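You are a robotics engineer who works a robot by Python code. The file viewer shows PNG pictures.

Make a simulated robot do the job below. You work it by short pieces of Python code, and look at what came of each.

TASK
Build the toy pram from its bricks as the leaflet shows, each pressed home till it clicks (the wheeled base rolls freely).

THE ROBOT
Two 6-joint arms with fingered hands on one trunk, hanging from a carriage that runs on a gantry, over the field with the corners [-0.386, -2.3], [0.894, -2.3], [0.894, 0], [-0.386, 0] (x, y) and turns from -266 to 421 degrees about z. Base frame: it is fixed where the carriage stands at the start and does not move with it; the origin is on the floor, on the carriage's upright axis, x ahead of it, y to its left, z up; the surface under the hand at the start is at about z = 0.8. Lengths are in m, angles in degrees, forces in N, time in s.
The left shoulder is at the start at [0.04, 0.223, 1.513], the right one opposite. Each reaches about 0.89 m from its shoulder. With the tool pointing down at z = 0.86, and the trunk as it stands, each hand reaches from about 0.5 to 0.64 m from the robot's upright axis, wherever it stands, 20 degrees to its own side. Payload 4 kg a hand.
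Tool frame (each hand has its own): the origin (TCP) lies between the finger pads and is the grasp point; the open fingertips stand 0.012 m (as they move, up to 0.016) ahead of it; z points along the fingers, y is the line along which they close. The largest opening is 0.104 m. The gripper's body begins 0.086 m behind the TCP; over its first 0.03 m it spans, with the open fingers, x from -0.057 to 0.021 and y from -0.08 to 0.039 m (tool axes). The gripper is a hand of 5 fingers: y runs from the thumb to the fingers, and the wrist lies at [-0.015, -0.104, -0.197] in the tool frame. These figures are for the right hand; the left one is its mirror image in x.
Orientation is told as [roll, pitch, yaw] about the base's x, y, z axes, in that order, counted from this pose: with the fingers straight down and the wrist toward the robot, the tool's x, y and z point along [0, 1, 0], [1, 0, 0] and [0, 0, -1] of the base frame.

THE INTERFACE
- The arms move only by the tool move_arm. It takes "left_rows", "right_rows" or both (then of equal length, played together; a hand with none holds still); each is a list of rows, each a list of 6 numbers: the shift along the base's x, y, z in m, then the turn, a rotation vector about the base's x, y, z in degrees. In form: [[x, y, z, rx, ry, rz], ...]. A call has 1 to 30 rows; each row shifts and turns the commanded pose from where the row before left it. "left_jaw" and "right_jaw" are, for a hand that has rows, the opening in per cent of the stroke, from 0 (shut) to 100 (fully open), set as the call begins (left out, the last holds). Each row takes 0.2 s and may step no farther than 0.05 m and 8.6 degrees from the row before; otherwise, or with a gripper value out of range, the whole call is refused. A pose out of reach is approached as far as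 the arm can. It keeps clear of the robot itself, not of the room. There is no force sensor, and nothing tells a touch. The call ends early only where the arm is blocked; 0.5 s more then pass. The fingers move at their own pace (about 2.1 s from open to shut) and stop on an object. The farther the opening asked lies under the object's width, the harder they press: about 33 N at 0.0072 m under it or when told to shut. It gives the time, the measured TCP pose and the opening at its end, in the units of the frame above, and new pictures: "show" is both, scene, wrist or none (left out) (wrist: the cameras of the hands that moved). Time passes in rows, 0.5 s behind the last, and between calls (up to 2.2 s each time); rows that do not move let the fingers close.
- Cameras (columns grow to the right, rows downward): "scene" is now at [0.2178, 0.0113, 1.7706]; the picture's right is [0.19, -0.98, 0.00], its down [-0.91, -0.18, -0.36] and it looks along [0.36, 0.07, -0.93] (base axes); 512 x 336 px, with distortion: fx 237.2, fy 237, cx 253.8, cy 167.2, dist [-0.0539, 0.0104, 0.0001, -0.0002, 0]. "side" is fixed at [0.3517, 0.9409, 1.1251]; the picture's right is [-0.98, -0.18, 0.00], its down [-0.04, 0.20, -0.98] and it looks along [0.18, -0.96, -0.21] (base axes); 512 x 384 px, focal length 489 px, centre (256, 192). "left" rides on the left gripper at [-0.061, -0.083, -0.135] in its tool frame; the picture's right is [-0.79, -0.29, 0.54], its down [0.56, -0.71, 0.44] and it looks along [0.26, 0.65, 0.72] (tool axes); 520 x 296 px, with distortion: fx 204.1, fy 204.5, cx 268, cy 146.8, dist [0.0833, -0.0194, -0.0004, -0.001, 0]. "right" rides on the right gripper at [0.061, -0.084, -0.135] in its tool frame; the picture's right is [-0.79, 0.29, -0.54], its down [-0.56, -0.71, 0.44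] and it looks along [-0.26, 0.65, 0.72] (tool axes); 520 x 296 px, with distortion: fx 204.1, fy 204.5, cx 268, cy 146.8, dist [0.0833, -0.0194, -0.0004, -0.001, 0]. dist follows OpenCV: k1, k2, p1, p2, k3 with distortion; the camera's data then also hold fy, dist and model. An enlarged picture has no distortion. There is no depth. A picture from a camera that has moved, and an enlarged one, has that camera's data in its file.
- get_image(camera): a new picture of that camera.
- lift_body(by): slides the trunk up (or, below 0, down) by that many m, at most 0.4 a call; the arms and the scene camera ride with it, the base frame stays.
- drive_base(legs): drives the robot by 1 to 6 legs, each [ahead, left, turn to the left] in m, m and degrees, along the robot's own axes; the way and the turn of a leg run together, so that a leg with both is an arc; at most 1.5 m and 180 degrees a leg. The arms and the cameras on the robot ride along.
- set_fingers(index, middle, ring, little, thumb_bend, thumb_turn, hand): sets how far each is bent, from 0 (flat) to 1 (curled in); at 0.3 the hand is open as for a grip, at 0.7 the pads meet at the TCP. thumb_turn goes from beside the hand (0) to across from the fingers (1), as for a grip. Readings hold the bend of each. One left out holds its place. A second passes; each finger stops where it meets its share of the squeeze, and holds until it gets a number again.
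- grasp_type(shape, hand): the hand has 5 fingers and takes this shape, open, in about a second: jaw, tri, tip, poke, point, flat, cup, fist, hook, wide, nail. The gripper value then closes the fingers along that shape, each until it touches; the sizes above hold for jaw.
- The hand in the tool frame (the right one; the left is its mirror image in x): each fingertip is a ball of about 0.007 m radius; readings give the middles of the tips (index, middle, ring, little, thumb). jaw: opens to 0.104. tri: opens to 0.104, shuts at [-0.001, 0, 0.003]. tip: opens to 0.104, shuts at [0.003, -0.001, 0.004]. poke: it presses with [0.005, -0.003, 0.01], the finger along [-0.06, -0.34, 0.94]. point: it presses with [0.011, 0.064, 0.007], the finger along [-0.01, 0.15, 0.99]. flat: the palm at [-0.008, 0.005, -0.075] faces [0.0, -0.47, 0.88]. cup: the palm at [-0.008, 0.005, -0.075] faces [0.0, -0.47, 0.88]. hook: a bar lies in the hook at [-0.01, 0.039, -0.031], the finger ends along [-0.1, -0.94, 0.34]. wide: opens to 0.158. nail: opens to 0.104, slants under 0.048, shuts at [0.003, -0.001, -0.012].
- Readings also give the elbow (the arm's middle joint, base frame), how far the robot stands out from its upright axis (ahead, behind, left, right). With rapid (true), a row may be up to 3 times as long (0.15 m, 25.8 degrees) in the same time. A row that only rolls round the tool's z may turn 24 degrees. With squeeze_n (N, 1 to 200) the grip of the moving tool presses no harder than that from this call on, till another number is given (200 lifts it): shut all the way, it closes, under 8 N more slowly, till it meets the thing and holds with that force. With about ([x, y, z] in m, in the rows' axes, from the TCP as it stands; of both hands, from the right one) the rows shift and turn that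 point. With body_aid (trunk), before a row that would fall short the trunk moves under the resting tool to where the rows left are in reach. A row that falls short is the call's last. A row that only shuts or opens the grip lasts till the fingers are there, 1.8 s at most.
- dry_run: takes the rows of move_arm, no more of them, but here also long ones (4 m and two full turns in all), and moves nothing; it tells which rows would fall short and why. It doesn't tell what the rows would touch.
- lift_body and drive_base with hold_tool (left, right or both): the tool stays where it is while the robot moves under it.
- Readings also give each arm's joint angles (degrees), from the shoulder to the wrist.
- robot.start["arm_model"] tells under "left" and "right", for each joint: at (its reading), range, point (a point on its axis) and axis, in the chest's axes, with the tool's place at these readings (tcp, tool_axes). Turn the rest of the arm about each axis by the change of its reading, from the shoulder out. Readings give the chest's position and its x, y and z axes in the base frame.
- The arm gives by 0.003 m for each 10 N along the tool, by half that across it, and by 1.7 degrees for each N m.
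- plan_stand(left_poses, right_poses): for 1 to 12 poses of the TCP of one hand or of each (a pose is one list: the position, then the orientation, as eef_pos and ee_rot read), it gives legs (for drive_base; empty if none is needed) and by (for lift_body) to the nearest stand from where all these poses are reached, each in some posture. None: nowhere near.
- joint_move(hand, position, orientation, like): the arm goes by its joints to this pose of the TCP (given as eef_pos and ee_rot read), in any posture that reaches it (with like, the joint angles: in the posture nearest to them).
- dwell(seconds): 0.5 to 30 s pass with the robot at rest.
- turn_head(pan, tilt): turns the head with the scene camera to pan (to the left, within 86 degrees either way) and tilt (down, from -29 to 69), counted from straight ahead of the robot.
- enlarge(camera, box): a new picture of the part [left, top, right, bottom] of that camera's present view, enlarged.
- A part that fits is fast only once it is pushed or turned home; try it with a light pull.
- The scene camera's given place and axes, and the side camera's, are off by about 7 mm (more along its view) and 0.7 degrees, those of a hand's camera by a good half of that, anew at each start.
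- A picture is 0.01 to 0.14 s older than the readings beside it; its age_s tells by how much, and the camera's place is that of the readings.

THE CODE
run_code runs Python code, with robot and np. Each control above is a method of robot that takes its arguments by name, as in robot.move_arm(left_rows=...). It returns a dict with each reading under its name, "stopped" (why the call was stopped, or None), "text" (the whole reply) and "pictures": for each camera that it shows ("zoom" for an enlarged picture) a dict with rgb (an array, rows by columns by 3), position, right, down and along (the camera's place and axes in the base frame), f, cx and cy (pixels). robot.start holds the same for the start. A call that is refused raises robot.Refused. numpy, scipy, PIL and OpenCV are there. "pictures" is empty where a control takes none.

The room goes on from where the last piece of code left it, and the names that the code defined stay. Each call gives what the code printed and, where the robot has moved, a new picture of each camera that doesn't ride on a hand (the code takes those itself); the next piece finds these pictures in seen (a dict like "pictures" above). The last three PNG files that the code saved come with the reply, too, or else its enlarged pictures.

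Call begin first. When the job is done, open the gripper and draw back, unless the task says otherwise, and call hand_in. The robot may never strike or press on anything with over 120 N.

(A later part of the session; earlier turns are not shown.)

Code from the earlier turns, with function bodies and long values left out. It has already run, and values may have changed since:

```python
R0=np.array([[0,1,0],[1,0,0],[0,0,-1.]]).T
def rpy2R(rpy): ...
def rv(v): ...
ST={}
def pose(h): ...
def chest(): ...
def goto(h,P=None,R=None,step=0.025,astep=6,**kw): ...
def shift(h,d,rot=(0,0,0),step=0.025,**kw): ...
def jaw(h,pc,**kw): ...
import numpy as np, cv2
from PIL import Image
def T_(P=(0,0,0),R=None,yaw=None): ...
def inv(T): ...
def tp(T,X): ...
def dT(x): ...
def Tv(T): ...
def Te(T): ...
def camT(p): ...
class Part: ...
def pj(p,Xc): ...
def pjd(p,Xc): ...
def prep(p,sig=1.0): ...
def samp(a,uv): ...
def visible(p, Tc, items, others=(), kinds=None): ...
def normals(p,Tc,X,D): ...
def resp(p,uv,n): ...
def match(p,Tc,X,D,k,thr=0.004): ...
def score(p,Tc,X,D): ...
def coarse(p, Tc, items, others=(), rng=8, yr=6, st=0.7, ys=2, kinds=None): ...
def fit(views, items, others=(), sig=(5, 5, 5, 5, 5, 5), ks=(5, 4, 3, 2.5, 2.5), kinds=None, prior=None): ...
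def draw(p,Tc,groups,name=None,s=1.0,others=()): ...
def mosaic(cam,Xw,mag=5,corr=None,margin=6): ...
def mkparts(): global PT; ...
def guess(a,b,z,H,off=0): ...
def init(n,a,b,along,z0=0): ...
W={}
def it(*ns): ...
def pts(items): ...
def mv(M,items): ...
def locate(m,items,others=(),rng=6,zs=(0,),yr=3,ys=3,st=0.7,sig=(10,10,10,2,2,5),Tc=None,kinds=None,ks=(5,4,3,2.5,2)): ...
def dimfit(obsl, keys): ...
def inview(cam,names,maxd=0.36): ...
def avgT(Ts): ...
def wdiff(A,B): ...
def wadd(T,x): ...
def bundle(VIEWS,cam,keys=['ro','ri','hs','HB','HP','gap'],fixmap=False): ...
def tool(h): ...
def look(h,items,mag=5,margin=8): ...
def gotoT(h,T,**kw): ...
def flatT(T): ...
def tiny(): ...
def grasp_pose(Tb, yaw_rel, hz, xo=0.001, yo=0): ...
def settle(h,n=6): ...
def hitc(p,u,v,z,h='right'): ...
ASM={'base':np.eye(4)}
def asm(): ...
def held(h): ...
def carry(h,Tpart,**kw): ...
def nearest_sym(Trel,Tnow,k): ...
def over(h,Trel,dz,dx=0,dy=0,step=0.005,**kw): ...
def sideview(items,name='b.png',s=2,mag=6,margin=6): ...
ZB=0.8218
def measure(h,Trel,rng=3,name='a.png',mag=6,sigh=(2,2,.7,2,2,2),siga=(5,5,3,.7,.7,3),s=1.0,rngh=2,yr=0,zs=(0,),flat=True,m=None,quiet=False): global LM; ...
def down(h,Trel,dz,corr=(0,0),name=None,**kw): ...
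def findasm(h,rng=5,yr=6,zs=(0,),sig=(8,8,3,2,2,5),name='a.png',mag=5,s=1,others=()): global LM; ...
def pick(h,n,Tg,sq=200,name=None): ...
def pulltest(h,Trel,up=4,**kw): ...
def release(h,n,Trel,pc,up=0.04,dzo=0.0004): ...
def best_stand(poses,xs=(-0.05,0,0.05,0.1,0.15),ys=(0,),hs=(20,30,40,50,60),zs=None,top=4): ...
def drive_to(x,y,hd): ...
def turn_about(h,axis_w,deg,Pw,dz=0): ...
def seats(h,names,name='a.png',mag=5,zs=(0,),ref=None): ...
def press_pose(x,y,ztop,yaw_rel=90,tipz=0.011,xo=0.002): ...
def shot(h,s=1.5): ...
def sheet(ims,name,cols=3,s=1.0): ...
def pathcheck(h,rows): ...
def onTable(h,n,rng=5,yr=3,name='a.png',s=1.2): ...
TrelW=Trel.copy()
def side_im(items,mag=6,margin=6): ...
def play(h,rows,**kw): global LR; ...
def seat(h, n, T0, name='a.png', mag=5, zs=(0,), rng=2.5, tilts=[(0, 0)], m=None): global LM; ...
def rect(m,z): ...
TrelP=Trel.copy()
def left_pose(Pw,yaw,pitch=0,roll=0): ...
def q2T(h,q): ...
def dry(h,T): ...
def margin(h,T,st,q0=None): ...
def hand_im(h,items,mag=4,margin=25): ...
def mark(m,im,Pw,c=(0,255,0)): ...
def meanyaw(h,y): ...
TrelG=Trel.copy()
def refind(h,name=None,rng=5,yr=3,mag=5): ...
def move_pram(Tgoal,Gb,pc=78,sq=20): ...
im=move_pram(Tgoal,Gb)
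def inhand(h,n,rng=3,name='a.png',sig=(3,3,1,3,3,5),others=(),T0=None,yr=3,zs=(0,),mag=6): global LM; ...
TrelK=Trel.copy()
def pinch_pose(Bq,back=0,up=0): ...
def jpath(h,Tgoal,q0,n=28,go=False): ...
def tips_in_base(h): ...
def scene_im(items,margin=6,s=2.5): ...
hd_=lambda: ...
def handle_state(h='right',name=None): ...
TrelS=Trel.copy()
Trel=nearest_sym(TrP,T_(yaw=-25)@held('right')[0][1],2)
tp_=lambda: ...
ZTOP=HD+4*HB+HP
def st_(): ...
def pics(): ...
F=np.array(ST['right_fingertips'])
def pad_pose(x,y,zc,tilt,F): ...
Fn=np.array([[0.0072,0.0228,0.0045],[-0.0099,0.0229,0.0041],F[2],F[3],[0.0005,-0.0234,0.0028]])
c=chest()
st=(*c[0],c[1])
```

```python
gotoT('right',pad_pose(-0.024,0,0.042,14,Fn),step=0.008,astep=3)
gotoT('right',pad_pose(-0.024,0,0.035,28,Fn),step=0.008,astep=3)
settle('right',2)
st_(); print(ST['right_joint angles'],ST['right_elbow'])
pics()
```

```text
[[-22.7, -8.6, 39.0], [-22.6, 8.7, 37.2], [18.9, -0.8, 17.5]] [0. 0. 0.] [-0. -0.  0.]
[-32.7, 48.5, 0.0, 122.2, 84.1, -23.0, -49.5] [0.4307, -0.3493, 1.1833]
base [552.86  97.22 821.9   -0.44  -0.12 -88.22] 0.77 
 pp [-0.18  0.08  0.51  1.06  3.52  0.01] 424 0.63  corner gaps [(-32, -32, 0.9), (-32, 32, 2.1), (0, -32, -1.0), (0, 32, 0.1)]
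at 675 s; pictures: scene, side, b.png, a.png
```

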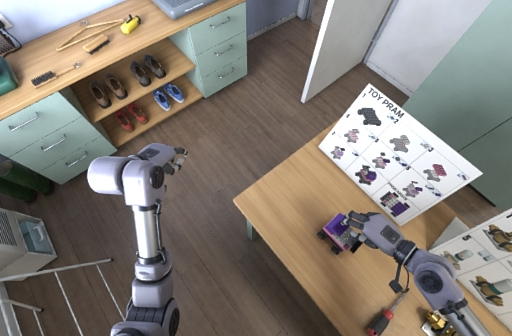

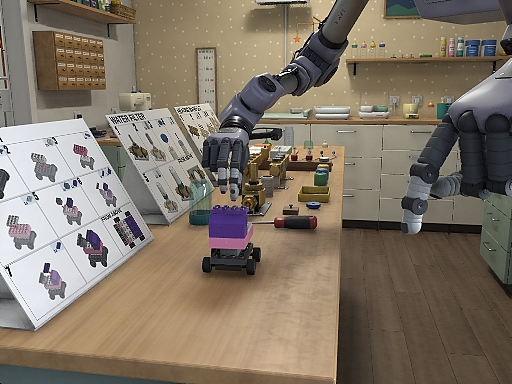

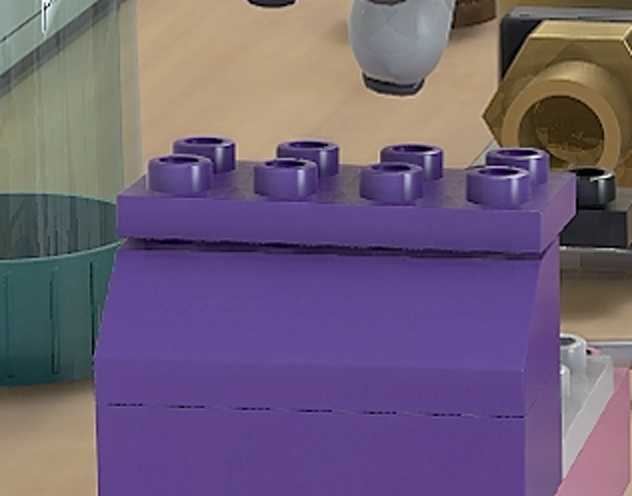

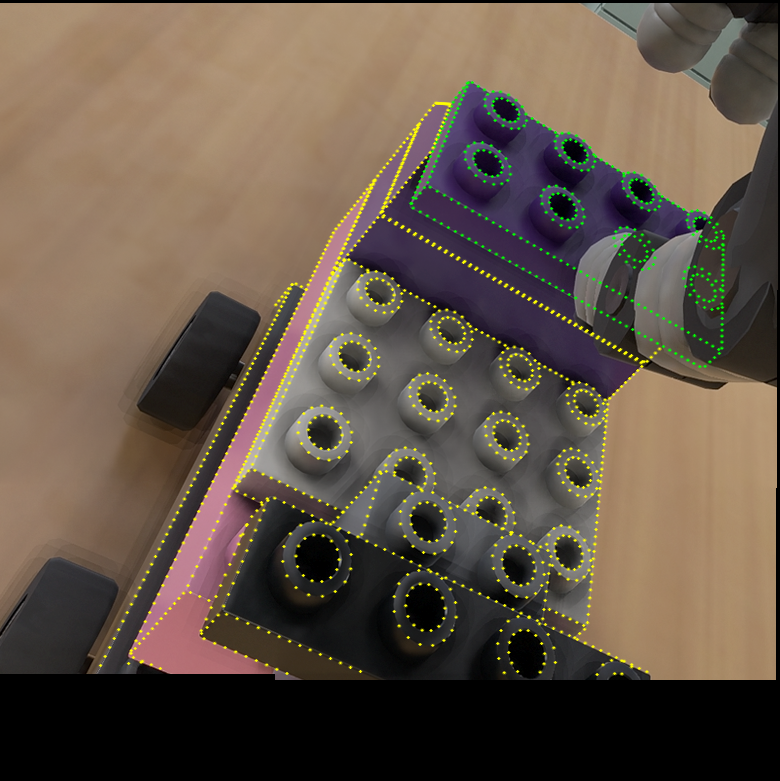

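```python
gotoT('right',pad_pose(-0.0245,0.001,0.016,28,Fn),step=0.005,astep=3)
st_()
shift('right',[0,0,-0.002],step=0.002); st_()
def pics2():
    m=sideview([(PT['pp'],W['base']@T_((0,0,0.010))@ASM['pp']),(PT['sl'],W['base']@ASM['sl'])],'b.png',s=3)
    seat('right','pp',Trel,zs=(-2,0,2),tilts=[(0,0),(0,-3)])
pics2()
```

```text
[[-25.4, -9.9, 16.4], [-25.2, 7.4, 14.6], [16.2, -2.1, -5.1]] [-1.7  1.1 -1.1] [ 0.09  0.18 -0.19]
[[-25.7, -8.8, 14.4], [-25.5, 8.5, 12.7], [16.0, -0.9, -7.0]] [-0.6  1.4 -1. ] [-0.01  0.26 -0.04]
base [553.67  96.48 822.63  -0.3   -0.32 -88.23] 0.72 
 pp [-0.14  0.03  0.54  1.02  3.68  0.11] 418 0.56  corner gaps [(-32, -32, 1.0), (-32, 32, 2.1), (0, -32, -1.0), (0, 32, 0.1)]
at 677 s; pictures: scene, side, b.png, a.png
```

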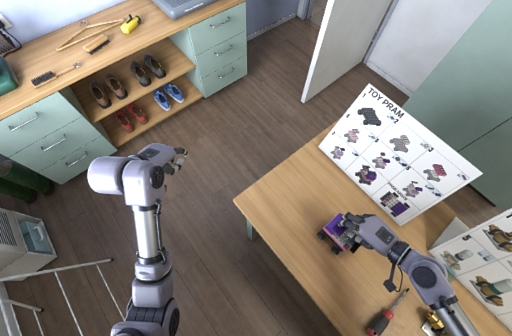

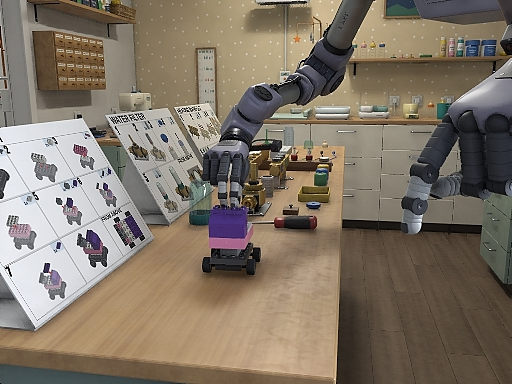

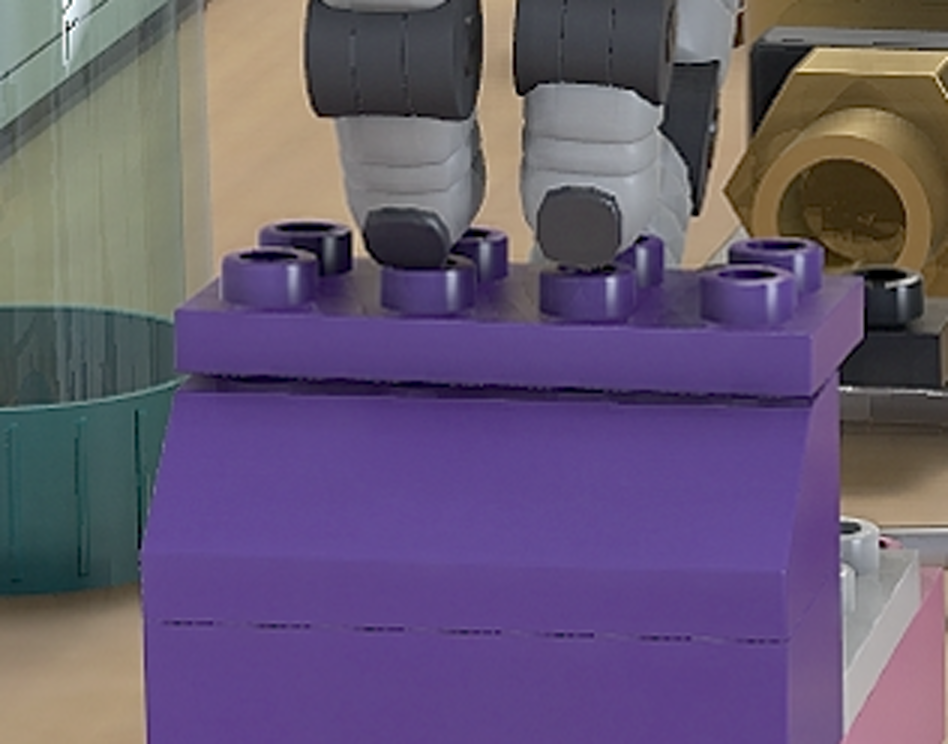

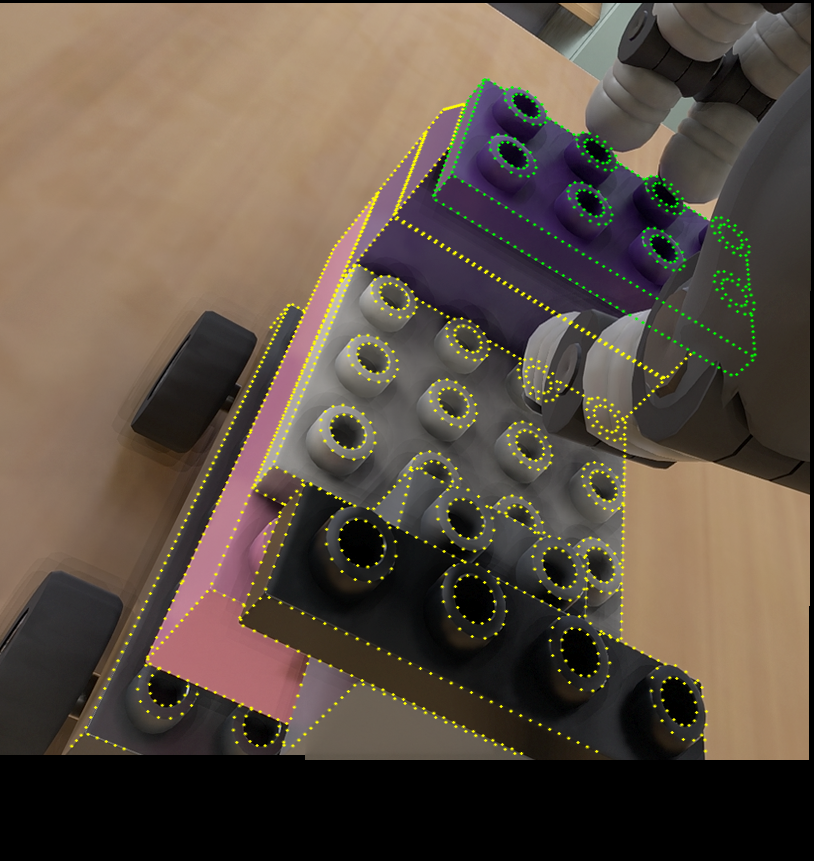

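```python
v=W['base'][:3,:3]@np.array([0.0015,0,0]); v[2]=0
shift('right',v,step=0.002); st_()
for i in range(3):
    shift('right',[0,0,-0.0017],step=0.002); st_()
pics2()
```

```text
[[-24.4, -8.9, 15.7], [-24.2, 8.4, 14.0], [17.3, -1.1, -5.7]] [0.  0.8 0.3] [-0.01  0.26 -0.14]
[[-24.9, -9.3, 14.7], [-24.9, 8.2, 13.6], [16.7, -1.4, -6.8]] [-0.4  1.4  0.9] [ 0.19  0.18 -0.09]
[[-25.2, -9.7, 13.1], [-27.0, 8.2, 12.6], [16.3, -1.7, -8.6]] [-0.7  1.7  0.9] [0.4  0.1  0.07]
[[-25.0, -9.4, 12.7], [-25.7, 8.5, 11.8], [16.5, -1.4, -8.9]] [-0.4  1.5  2.3] [ 0.3  -0.08 -0.03]
base [552.7   96.4  819.28  -0.62  -0.46 -88.3 ] 0.7 
 pp [-0.2   0.06  0.28  0.08  0.11 -0.01] 417 0.55  corner gaps [(-32, -32, 0.3), (-32, 32, 0.4), (0, -32, 0.2), (0, 32, 0.3)]
at 679 s; pictures: scene, side, b.png, a.png
```

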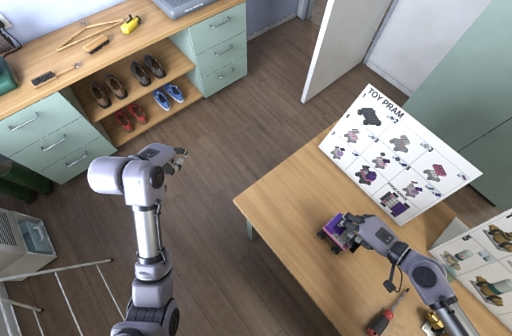

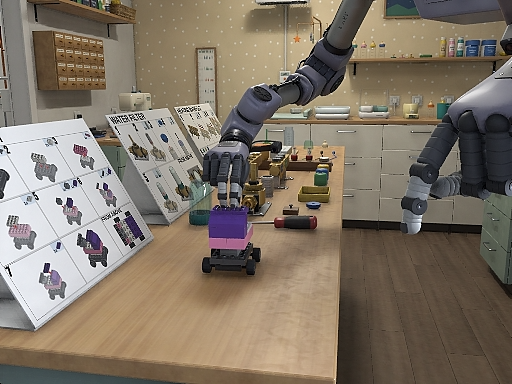

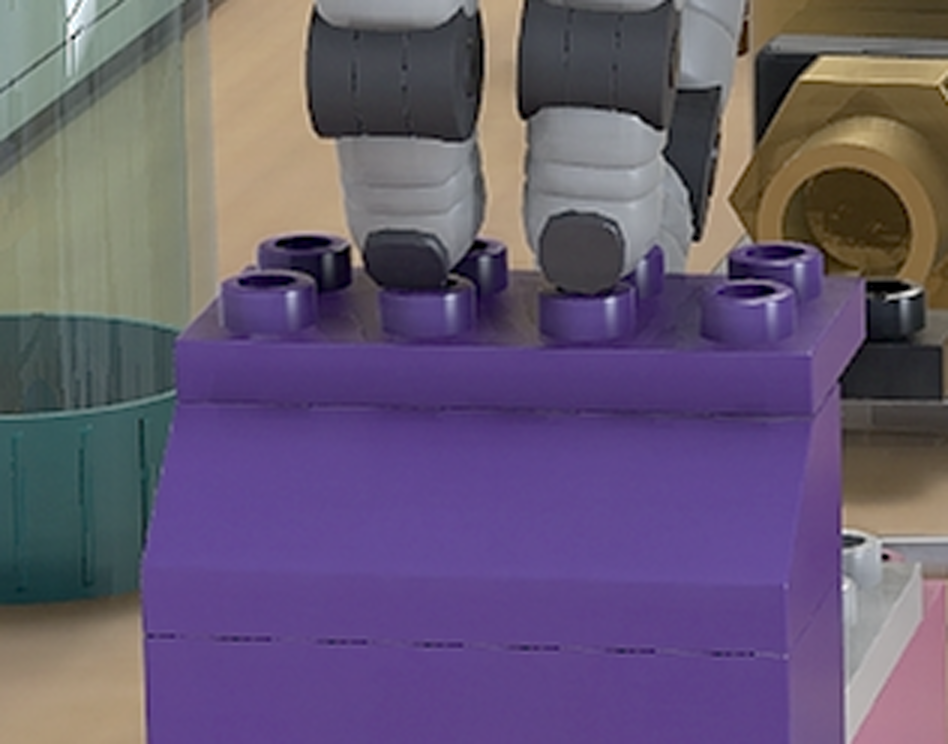

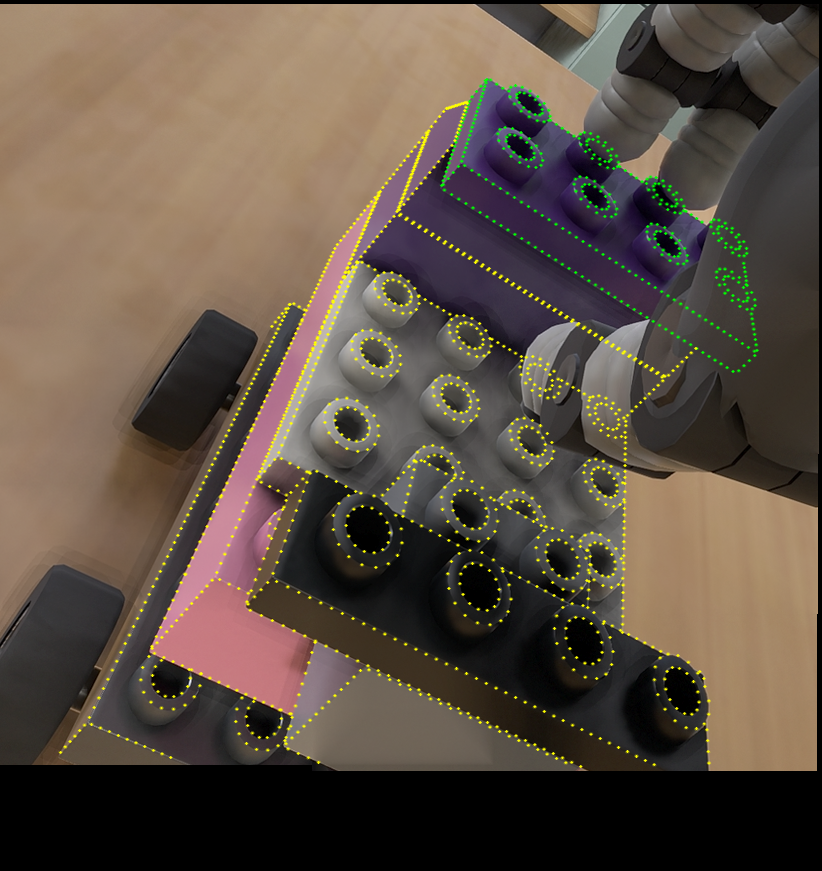

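```python
for i in range(2):
    shift('right',[0,0,-0.0017],step=0.002); st_()
m=sideview([(PT['pp'],W['base']@T_((0,0,0.010))@ASM['pp']),(PT['sl'],W['base']@ASM['sl'])],'c.png',s=2)
shift('right',[0,0,0.008],step=0.003); st_()
shift('right',[0,0,0.03],step=0.008); st_()
settle('right',2)
pics2()
```

```text
[[-25.3, -8.5, 12.9], [-25.9, 9.9, 12.5], [16.2, -0.3, -8.7]] [-0.4  1.8  4.2] [ 0.41 -0.16  0.03]
[[-26.8, -8.1, 12.3], [-27.9, 10.5, 11.6], [14.6, 0.1, -9.5]] [-0.1  3.3  5.2] [ 0.61 -0.33  0.03]
[[-23.7, -6.2, 14.1], [-21.3, 11.1, 12.5], [17.0, 0.5, -5.8]] [0.5 1.1 0.6] [-0.09 -0.18 -0.17]
[[-22.2, -6.9, 42.9], [-22.8, 10.1, 42.9], [18.5, -0.2, 23.0]] [-0.1 -0.4 -0.6] [-0.3   0.08 -0.03]
base [553.73  94.59 820.81  -0.41  -0.17 -88.25] 0.78 
 pp [-0.06  0.09  0.19  0.18  0.12 -0.13] 422 0.62  corner gaps [(-32, -32, 0.1), (-32, 32, 0.3), (0, -32, 0.1), (0, 32, 0.3)]
at 684 s; pictures: scene, side, c.png, b.png, a.png
```

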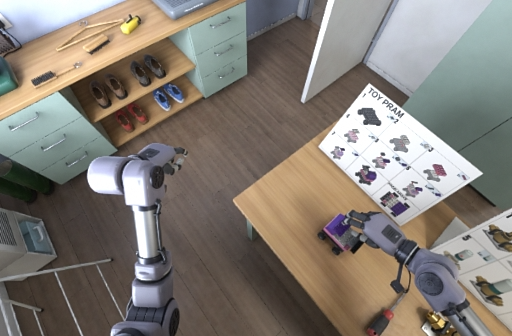

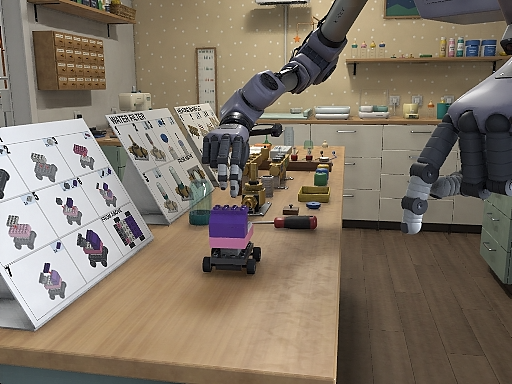

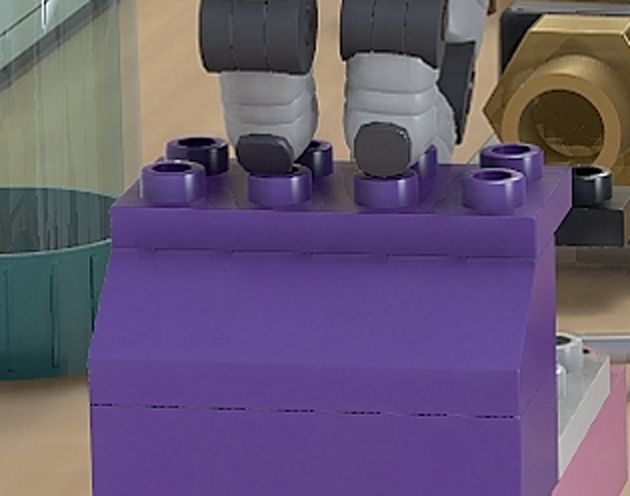

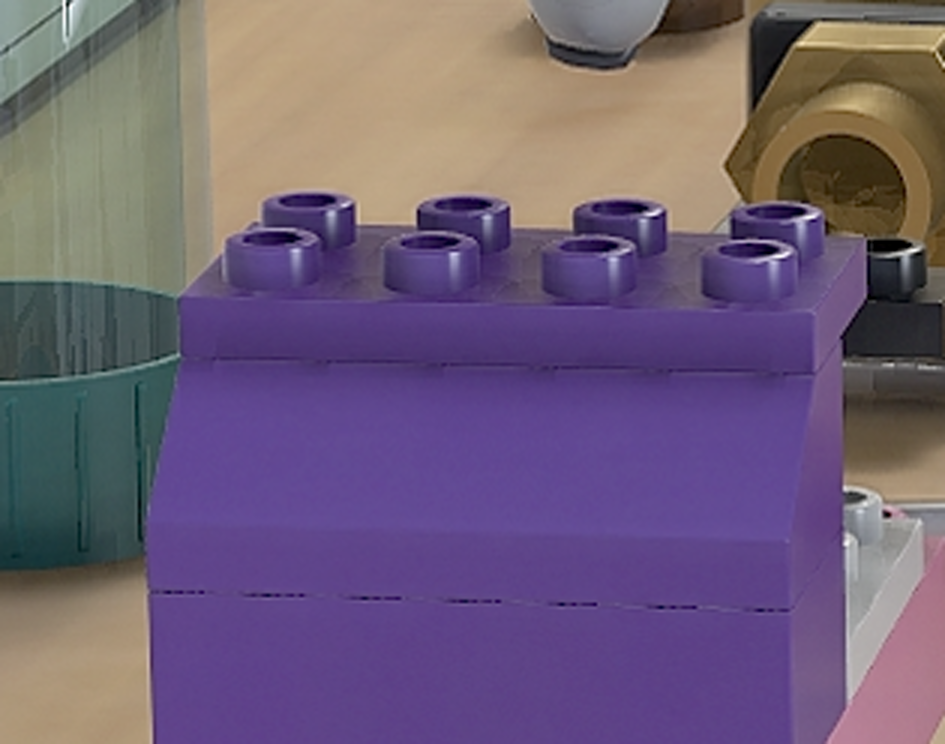

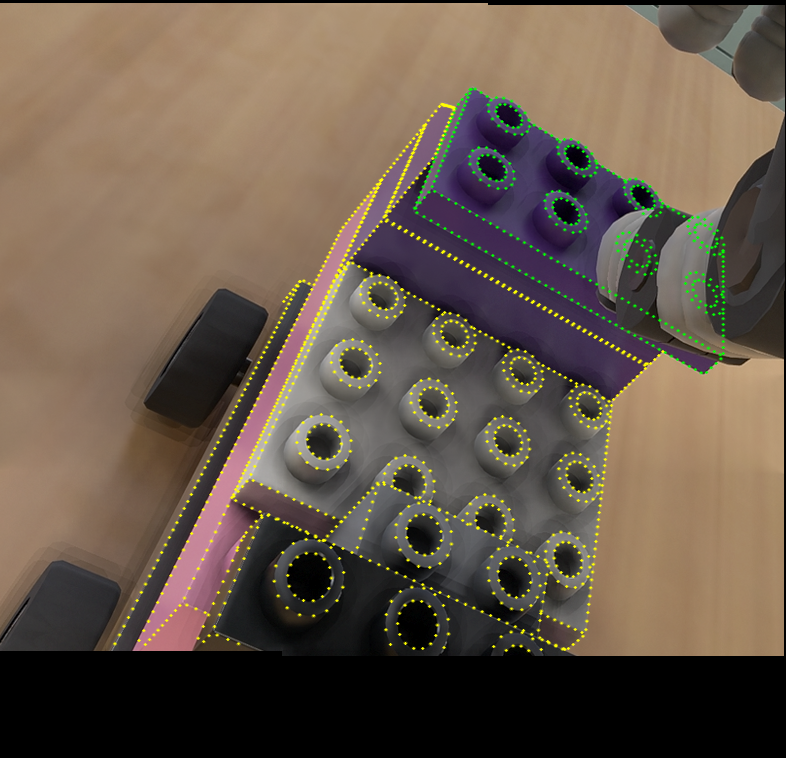

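```python
shift('right',[0,0,0.02],step=0.01)
Tv=press_pose(-0.035,0.012,ZTOP+0.05,yaw_rel=180)
gotoT('right',Tv,step=0.01,astep=3)
jaw('right',100); play('right',[[0.]*6]*3)
settle('right',2)
refind('right',name='a.png')
m=look('right',asm(),mag=6,margin=10)
for n,T0 in (('pp',Trel),('sl',TrelS),('bk',TrelK),('dg',TrelG),('wp',TrelW)):
    seat('right',n,T0,zs=(0,),m=m,name=None)
draw(m,m['T'],[asm()],'a.png',1)
```

```text
base [553.53  95.83 821.38  -0.28   0.02 -88.26] 1601 0.78
base [553.25  95.61 821.82  -0.51  -0.12 -88.32] 0.77 
 pp [ 0.14 -0.12  0.18  0.02 -0.03  0.13] 453 0.88  corner gaps [(-32, -32, 0.2), (-32, 32, 0.2), (0, -32, 0.2), (0, 32, 0.2)]
base [553.23  95.52 821.7   -0.54  -0.2  -88.31] 0.81 
 sl [-0.4   0.15 -0.39  0.52  0.44 -0.05] 108 0.9  corner gaps [(-17, 32, -0.2), (-17, -32, -0.8), (-48, 32, 0.0), (-48, -32, -0.6)]
base [553.23  95.53 821.69  -0.54  -0.19 -88.31] 0.8 
 bk [ 0.21  0.73 -1.16  2.66 -1.11 -0.42] 55 0.85  corner gaps [(64, 32, 0.5), (64, -31, -2.5), (49, 33, 0.2), (48, -31, -2.8)]
base [553.23  95.53 821.71  -0.53  -0.19 -88.33] 0.8 
 dg [ 0.07  0.11  0.06  0.11 -0.26 -0.09] 126 0.94  corner gaps [(64, -16, 0.1), (32, -16, -0.0), (64, 16, 0.2), (32, 16, 0.0)]
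base [553.22  95.53 821.74  -0.54  -0.18 -88.33] 0.8 
 wp [-0.03  0.1  -0.2   0.53 -0.21 -0.04] 439 0.83  corner gaps [(32, 32, 0.2), (32, -32, -0.4), (-16, 32, 0.0), (-16, -32, -0.6)]
at 700 s; pictures: scene, side, a.png
```

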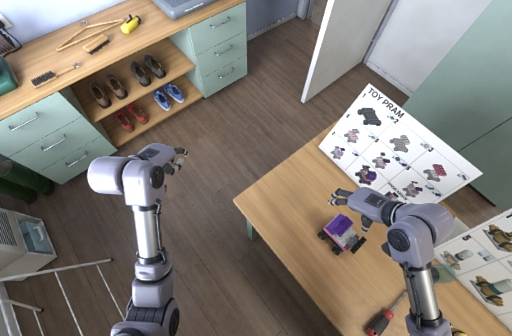

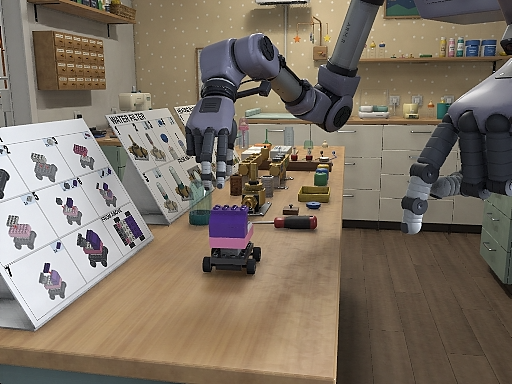

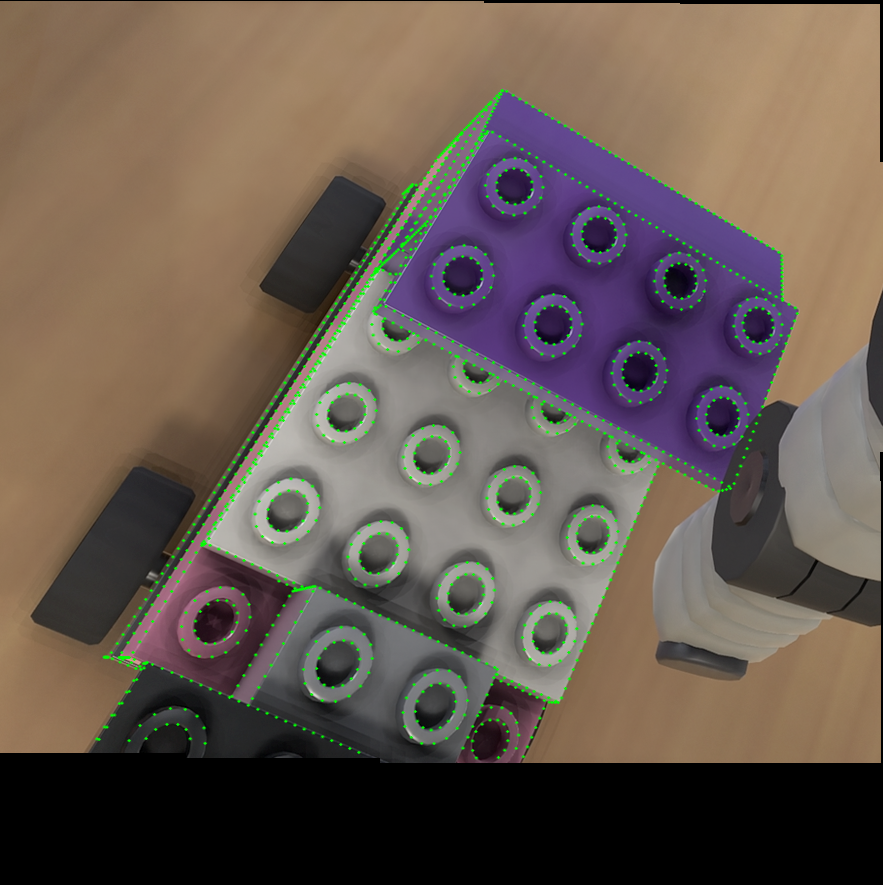

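```python
shift('right',[0,0,0.10],step=0.02)
print(pose('left')[0],pose('right')[0])
for stx,hd in ((0.0,0),(-0.03,0),(0.0,10),(0.0,-10)):
    for zc in (1.394,1.3):
        st=(stx,0,zc,hd)
        T=T_((0.43,0.19,0.85))@T_(R=rpy2R([0,-30,0]))
        mg,q=margin('left',T,st); print(st,round(float(mg),1),np.round(q))
```

```text
[0.2407 0.5359 1.0215] [0.5605 0.1317 1.0768]
(0.0, 0, 1.394, 0) -3.4 [-21. -14.   0. 100.  -3. -12. -12.]
(0.0, 0, 1.3, 0) -9.5 [-23. -21.   0. 119.  -0. -29. -20.]
(-0.03, 0, 1.394, 0) -3.3 [-16. -13.   0.  95.  -8. -12.  -6.]
(-0.03, 0, 1.3, 0) -8.0 [-18. -19.   0. 115.  -3. -30. -16.]
(0.0, 0, 1.394, 10) -9.2 [-16. -20.   0.  99.  18. -20. -42.]
(0.0, 0, 1.3, 10) -4.8 [-17. -23.   0. 116.  14. -36. -38.]
(0.0, 0, 1.394, -10) -5.3 [-27.   6.   0.  91. -99. -10. 109.]
(0.0, 0, 1.3, -10) 0.5 [-30. -11.   0. 119. -21. -23.  13.]
at 704 s; pictures: scene, side
```

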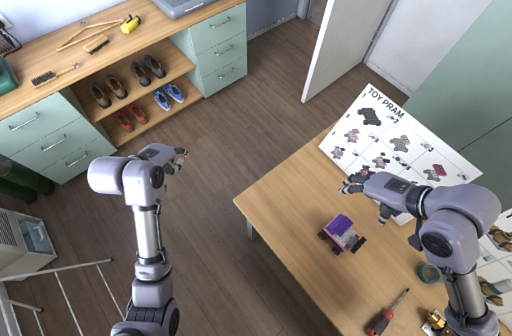

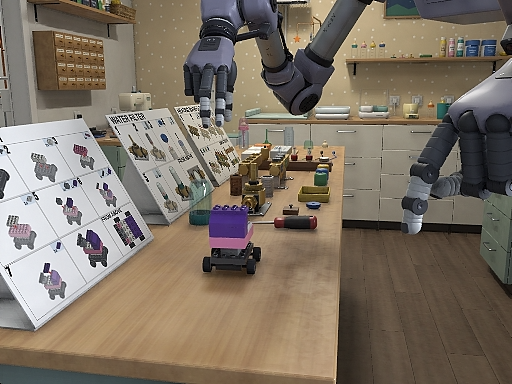

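```python
c=chest(); st=(*c[0],c[1])
res=[]
for yaw in (20,35,50,65):
  for pitch in (0,-12,-25):
    for P in ((0.46,0.0,0.86),(0.48,-0.04,0.86),(0.52,-0.05,0.87),(0.43,0.04,0.86),(0.56,-0.04,0.87)):
        T=T_(P)@T_(R=rpy2R([0,pitch,yaw]))
        mg,q=margin('right',T,st)
        cam=tp(T,np.array([[0.061,-0.084,-0.135]]))[0]
        if mg>4: res.append((yaw,pitch,P,round(float(mg),1),cam.round(3).tolist(),np.round(q).tolist()))
for r_ in res: print(r_)
```

```text
(20, 0, (0.48, -0.04, 0.86), 11.3, [0.38, -0.011, 0.995], [-46.0, 0.0, 0.0, 122.0, -25.0, -47.0, 43.0])
(20, 0, (0.52, -0.05, 0.87), 21.1, [0.42, -0.021, 1.005], [-44.0, 12.0, 0.0, 123.0, -19.0, -51.0, 49.0])
(20, 0, (0.56, -0.04, 0.87), 23.7, [0.46, -0.011, 1.005], [-39.0, 18.0, 0.0, 120.0, -14.0, -53.0, 51.0])
(20, -12, (0.48, -0.04, 0.86), 10.8, [0.356, -0.02, 0.975], [-50.0, -0.0, 0.0, 114.0, -51.0, -29.0, 68.0])
(20, -12, (0.52, -0.05, 0.87), 17.7, [0.396, -0.03, 0.985], [-48.0, 9.0, 0.0, 116.0, -43.0, -34.0, 69.0])
(20, -12, (0.56, -0.04, 0.87), 22.6, [0.436, -0.02, 0.985], [-43.0, 14.0, 0.0, 114.0, -36.0, -38.0, 66.0])
(20, -25, (0.46, 0.0, 0.86), 8.6, [0.314, 0.012, 0.947], [-49.0, -2.0, 0.0, 104.0, -99.0, -26.0, 113.0])
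(20, -25, (0.48, -0.04, 0.86), 13.7, [0.334, -0.028, 0.947], [-52.0, 6.0, 0.0, 104.0, -95.0, -29.0, 118.0])
(20, -25, (0.52, -0.05, 0.87), 15.2, [0.374, -0.038, 0.957], [-51.0, 13.0, 0.0, 105.0, -84.0, -30.0, 113.0])
(20, -25, (0.56, -0.04, 0.87), 15.4, [0.414, -0.028, 0.957], [-46.0, 16.0, 0.0, 104.0, -75.0, -30.0, 107.0])
(35, 0, (0.46, 0.0, 0.86), 5.7, [0.356, 0.002, 0.995], [-43.0, -5.0, 0.0, 125.0, -14.0, -45.0, 17.0])
(35, 0, (0.48, -0.04, 0.86), 18.2, [0.376, -0.038, 0.995], [-48.0, 7.0, 0.0, 124.0, -12.0, -42.0, 29.0])
(35, 0, (0.52, -0.05, 0.87), 18.7, [0.416, -0.048, 1.005], [-47.0, 20.0, 0.0, 124.0, -9.0, -43.0, 39.0])
(35, 0, (0.56, -0.04, 0.87), 23.2, [0.456, -0.038, 1.005], [-42.0, 26.0, 0.0, 121.0, -5.0, -45.0, 41.0])
(35, -12, (0.46, 0.0, 0.86), 4.9, [0.335, -0.013, 0.975], [-48.0, -6.0, 0.0, 118.0, -29.0, -23.0, 31.0])
(35, -12, (0.48, -0.04, 0.86), 5.7, [0.355, -0.053, 0.975], [-52.0, 7.0, 0.0, 115.0, -39.0, -21.0, 54.0])
(35, -12, (0.52, -0.05, 0.87), 9.0, [0.395, -0.063, 0.985], [-52.0, 18.0, 0.0, 115.0, -36.0, -24.0, 62.0])
(35, -12, (0.56, -0.04, 0.87), 11.8, [0.435, -0.053, 0.985], [-47.0, 23.0, 0.0, 114.0, -29.0, -27.0, 59.0])
(35, -25, (0.48, -0.04, 0.86), 7.0, [0.336, -0.066, 0.947], [-54.0, 20.0, 0.0, 104.0, -106.0, -22.0, 133.0])
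(35, -25, (0.52, -0.05, 0.87), 8.3, [0.376, -0.076, 0.957], [-54.0, 27.0, 0.0, 104.0, -96.0, -23.0, 131.0])
(35, -25, (0.56, -0.04, 0.87), 6.8, [0.416, -0.066, 0.957], [-49.0, 30.0, 0.0, 101.0, -89.0, -22.0, 126.0])
(50, 0, (0.46, 0.0, 0.86), 13.7, [0.359, -0.025, 0.995], [-44.0, 3.0, 0.0, 127.0, 0.0, -46.0, 3.0])
(50, 0, (0.48, -0.04, 0.86), 16.6, [0.379, -0.065, 0.995], [-49.0, 16.0, 0.0, 125.0, 1.0, -39.0, 15.0])
(50, 0, (0.52, -0.05, 0.87), 16.3, [0.419, -0.075, 1.005], [-50.0, 28.0, 0.0, 124.0, 2.0, -37.0, 27.0])
(50, 0, (0.56, -0.04, 0.87), 21.1, [0.459, -0.065, 1.005], [-45.0, 34.0, 0.0, 121.0, 7.0, -38.0, 28.0])
(50, -12, (0.46, 0.0, 0.86), 9.1, [0.342, -0.045, 0.975], [-49.0, 2.0, 0.0, 122.0, -1.0, -24.0, 4.0])
(50, -25, (0.52, -0.05, 0.87), 5.1, [0.388, -0.113, 0.957], [-55.0, 41.0, 0.0, 102.0, -116.0, -20.0, 156.0])
(65, 0, (0.46, 0.0, 0.86), 16.1, [0.369, -0.05, 0.995], [-44.0, 12.0, 0.0, 128.0, 15.0, -46.0, -10.0])
(65, 0, (0.48, -0.04, 0.86), 15.6, [0.389, -0.09, 0.995], [-50.0, 25.0, 0.0, 126.0, 16.0, -37.0, 1.0])
(65, 0, (0.52, -0.05, 0.87), 14.8, [0.429, -0.1, 1.005], [-51.0, 37.0, 0.0, 124.0, 16.0, -32.0, 12.0])
(65, 0, (0.43, 0.04, 0.86), 7.2, [0.339, -0.01, 0.995], [-40.0, -4.0, 0.0, 128.0, 10.0, -53.0, -22.0])
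(65, 0, (0.56, -0.04, 0.87), 17.1, [0.469, -0.09, 1.005], [-46.0, 42.0, 0.0, 121.0, 22.0, -32.0, 12.0])
(65, -12, (0.46, 0.0, 0.86), 10.9, [0.358, -0.074, 0.975], [-50.0, 14.0, 0.0, 125.0, 20.0, -26.0, -14.0])
(65, -12, (0.43, 0.04, 0.86), 11.1, [0.328, -0.034, 0.975], [-46.0, 0.0, 0.0, 127.0, 20.0, -34.0, -26.0])
at 704 s; pictures: none, as the robot has not moved
```

```python
jaw('right',25)
goto('right',(0.50,-0.03,1.03),[0,0,45],step=0.02,astep=5)
goto('right',(0.46,-0.05,0.95),[0,-12,20],step=0.02,astep=5)
goto('right',(0.46,-0.05,0.865),[0,-12,20],step=0.015,astep=5)
settle('right',2)
m=mosaic('right',pts(asm()),mag=6,margin=8)
im=(255*(m['rgb']/255.)**0.7).astype(np.uint8)
Image.fromarray(cv2.resize(im,None,fx=1.5,fy=1.5,interpolation=cv2.INTER_CUBIC)).save('a.png'); print(im.shape)
```

```text
right hand would fall short: row 2, 3, 4, 5, 6, 7, 8, 9, 10 (row 2: joint 3 at its end (1 is at the shoulder); short by 0.005 m and 1.0 degrees; the last pose is in reach with the trunk moved by 0.1 m; with body_aid the robot looks for a place from which the rows are in reach)
right fingertips at the last pose, as now bent (base frame): [[0.508, -0.012, 1.026], [0.52, -0.024, 1.026], [0.513, -0.05
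Traceback (most recent call last):
  File "code168", line 2, in <module>
    goto('right',(0.50,-0.03,1.03),[0,0,45],step=0.02,astep=5)
    ~~~~^^^^^^^^^^^^^^^^^^^^^^^^^^^^^^^^^^^^^^^^^^^^^^^^^^^^^^
  File "code9", line 29, in goto
    return play(h,mkrows(*CMD[h],P,R,step,astep),**kw)
  File "code80", line 6, in play
    if pathcheck(h,rows)<2: raise RuntimeError('path out of reach')
                            ^^^^^^^^^^^^^^^^^^^^^^^^^^^^^^^^^^^^^^^
RuntimeError: path out of reach
at 707 s; pictures: scene, side
```

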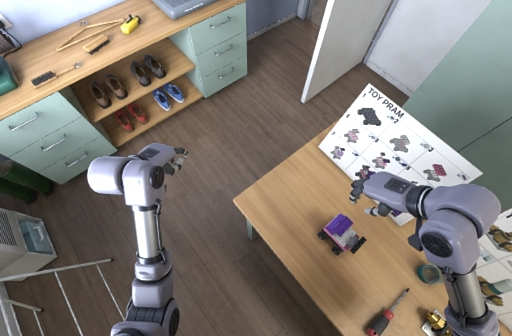

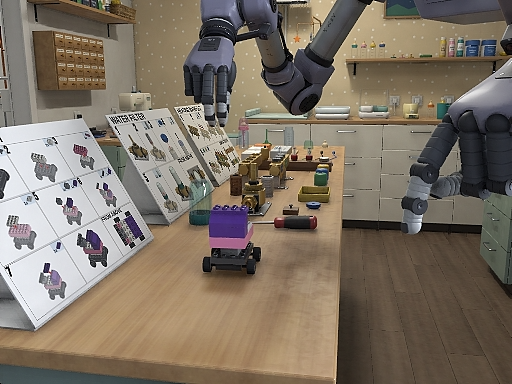

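```python
goto('right',(0.555,0.10,0.985),[0,-5,70],step=0.02,astep=5)
goto('right',(0.51,-0.03,0.965),[0,-12,35],step=0.02,astep=5)
goto('right',(0.46,-0.05,0.92),[0,-12,20],step=0.02,astep=5)
goto('right',(0.46,-0.05,0.865),[0,-12,20],step=0.015,astep=5)
settle('right',2)
m=mosaic('right',pts(asm()),mag=6,margin=8)
im=(255*(m['rgb']/255.)**0.7).astype(np.uint8)
Image.fromarray(cv2.resize(im,None,fx=1.5,fy=1.5,interpolation=cv2.INTER_CUBIC)).save('a.png'); print(im.shape)
```

```text
(836, 827, 3)
at 715 s; pictures: scene, side, a.png
```

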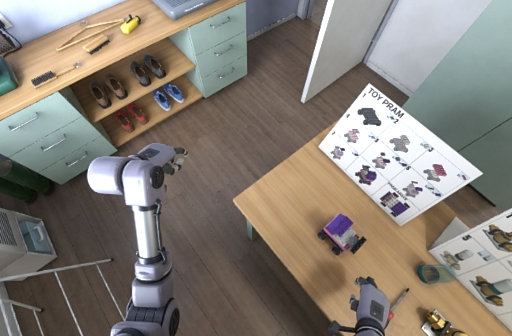

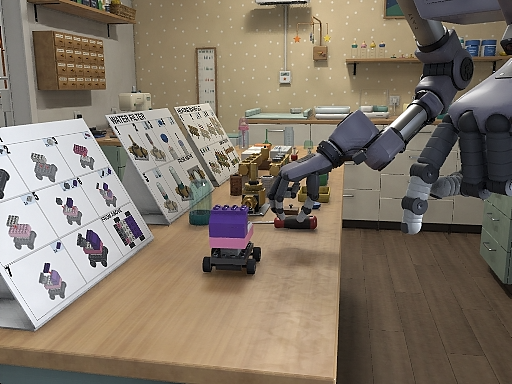

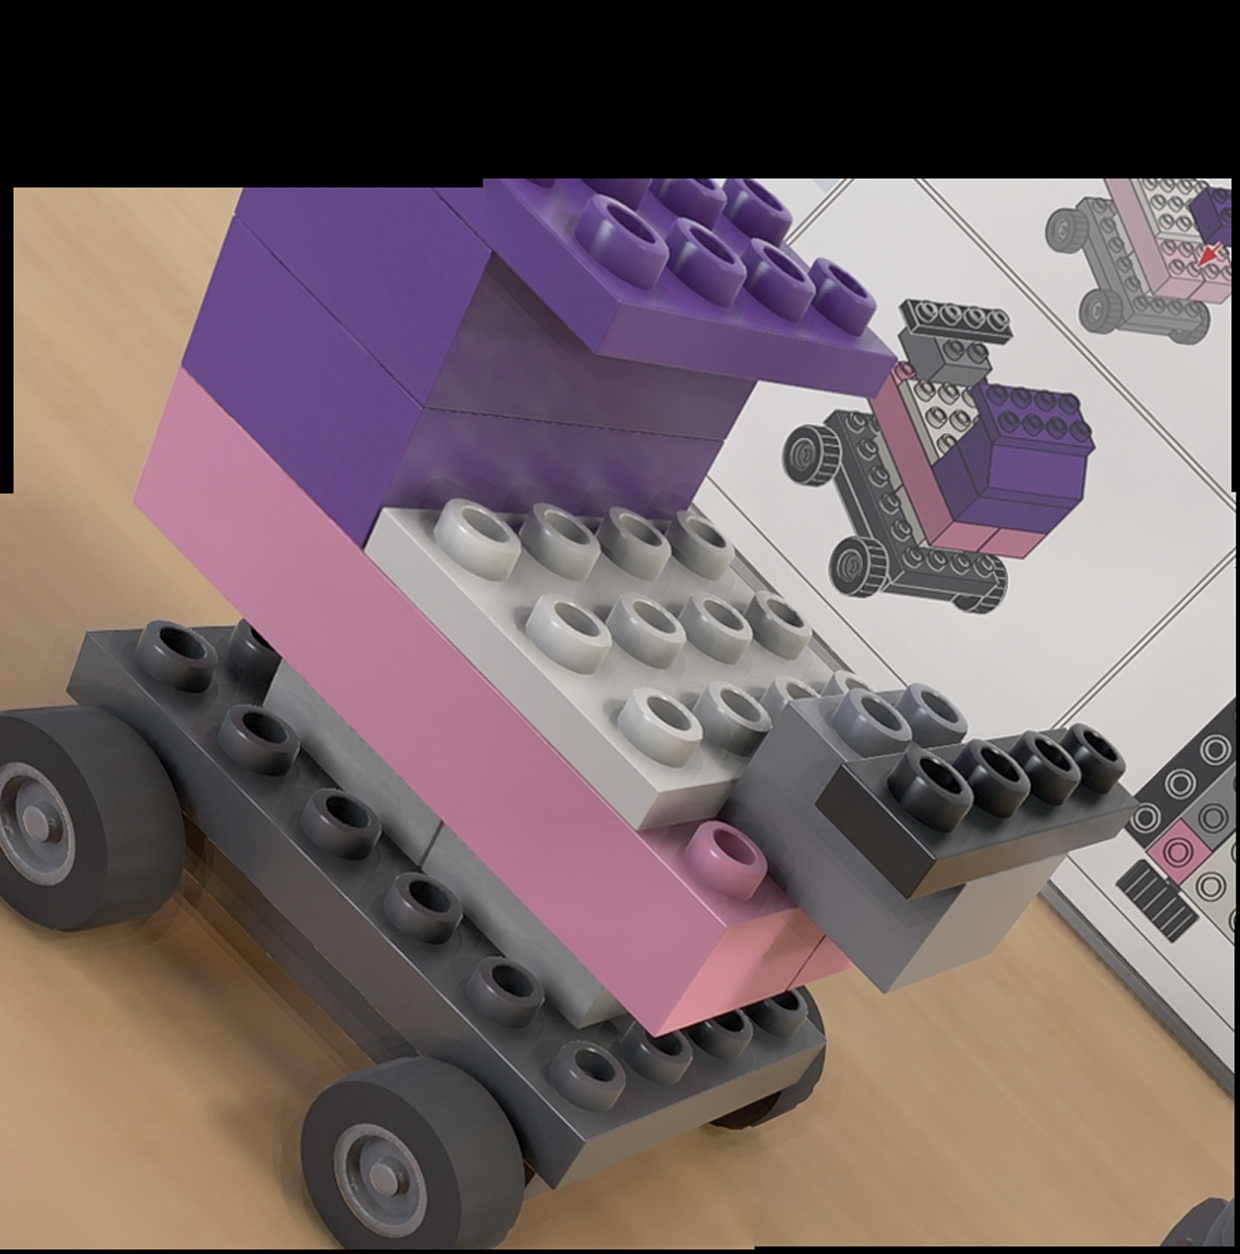

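```python
for n,T0 in (('pp',Trel),('sl',TrelS),('bk',TrelK),('dg',TrelG),('wp',TrelW)):
    ASM[n]=T_((0,0,0.0002))@T0
refind('right')
m=look('right',asm(),mag=6,margin=10)
for n,T0 in (('bk',TrelK),('dg',TrelG),('wp',TrelW),('pu',TrelP)):
    seat('right',n,T0,zs=(0,),m=m,name=None)
draw(m,m['T'],[asm()],'a.png',1)
r=robot.enlarge(camera='scene',box=[345,155,425,225]); Image.fromarray(cv2.resize(r['pictures']['zoom']['rgb'],None,fx=2,fy=2,interpolation=cv2.INTER_CUBIC)).save('b.png')
r=robot.enlarge(camera='side',box=[190,195,275,285]); Image.fromarray(cv2.resize(r['pictures']['zoom']['rgb'],None,fx=2,fy=2,interpolation=cv2.INTER_CUBIC)).save('c.png')
```

```text
base [553.06  94.9  821.1   -0.49  -0.23 -88.35] 2140 0.72
base [553.    94.95 821.16  -0.43  -0.15 -88.32] 0.67 
 bk [ 0.21 -0.73  0.59 -0.27  0.2  -0.07] 283 0.84  corner gaps [(64, 31, 0.4), (64, -33, 0.7), (48, 31, 0.5), (48, -32, 0.8)]
base [552.94  94.89 821.19  -0.43  -0.15 -88.35] 0.69 
 dg [-0.1   0.34  0.2  -0.23 -0.52 -0.09] 183 0.81  corner gaps [(64, -15, 0.4), (32, -15, 0.1), (64, 16, 0.3), (32, 16, -0.0)]
base [552.86  94.88 821.15  -0.47  -0.17 -88.29] 0.67 
 wp [-0.18  0.37  0.17  0.2   0.04 -0.08] 459 0.88  corner gaps [(32, 32, 0.3), (32, -31, 0.0), (-16, 32, 0.3), (-16, -31, 0.1)]
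base [552.83  94.83 821.16  -0.45  -0.2  -88.3 ] 0.72 
 pu [-0.29  0.61 -0.16 -0.33 -0.36  0.42] 125 0.86  corner gaps [(-48, -31, -0.1), (-48, 32, -0.4), (-16, -31, 0.1), (-17, 33, -0.2)]
at 715 s; pictures: a.png, b.png, c.png
```

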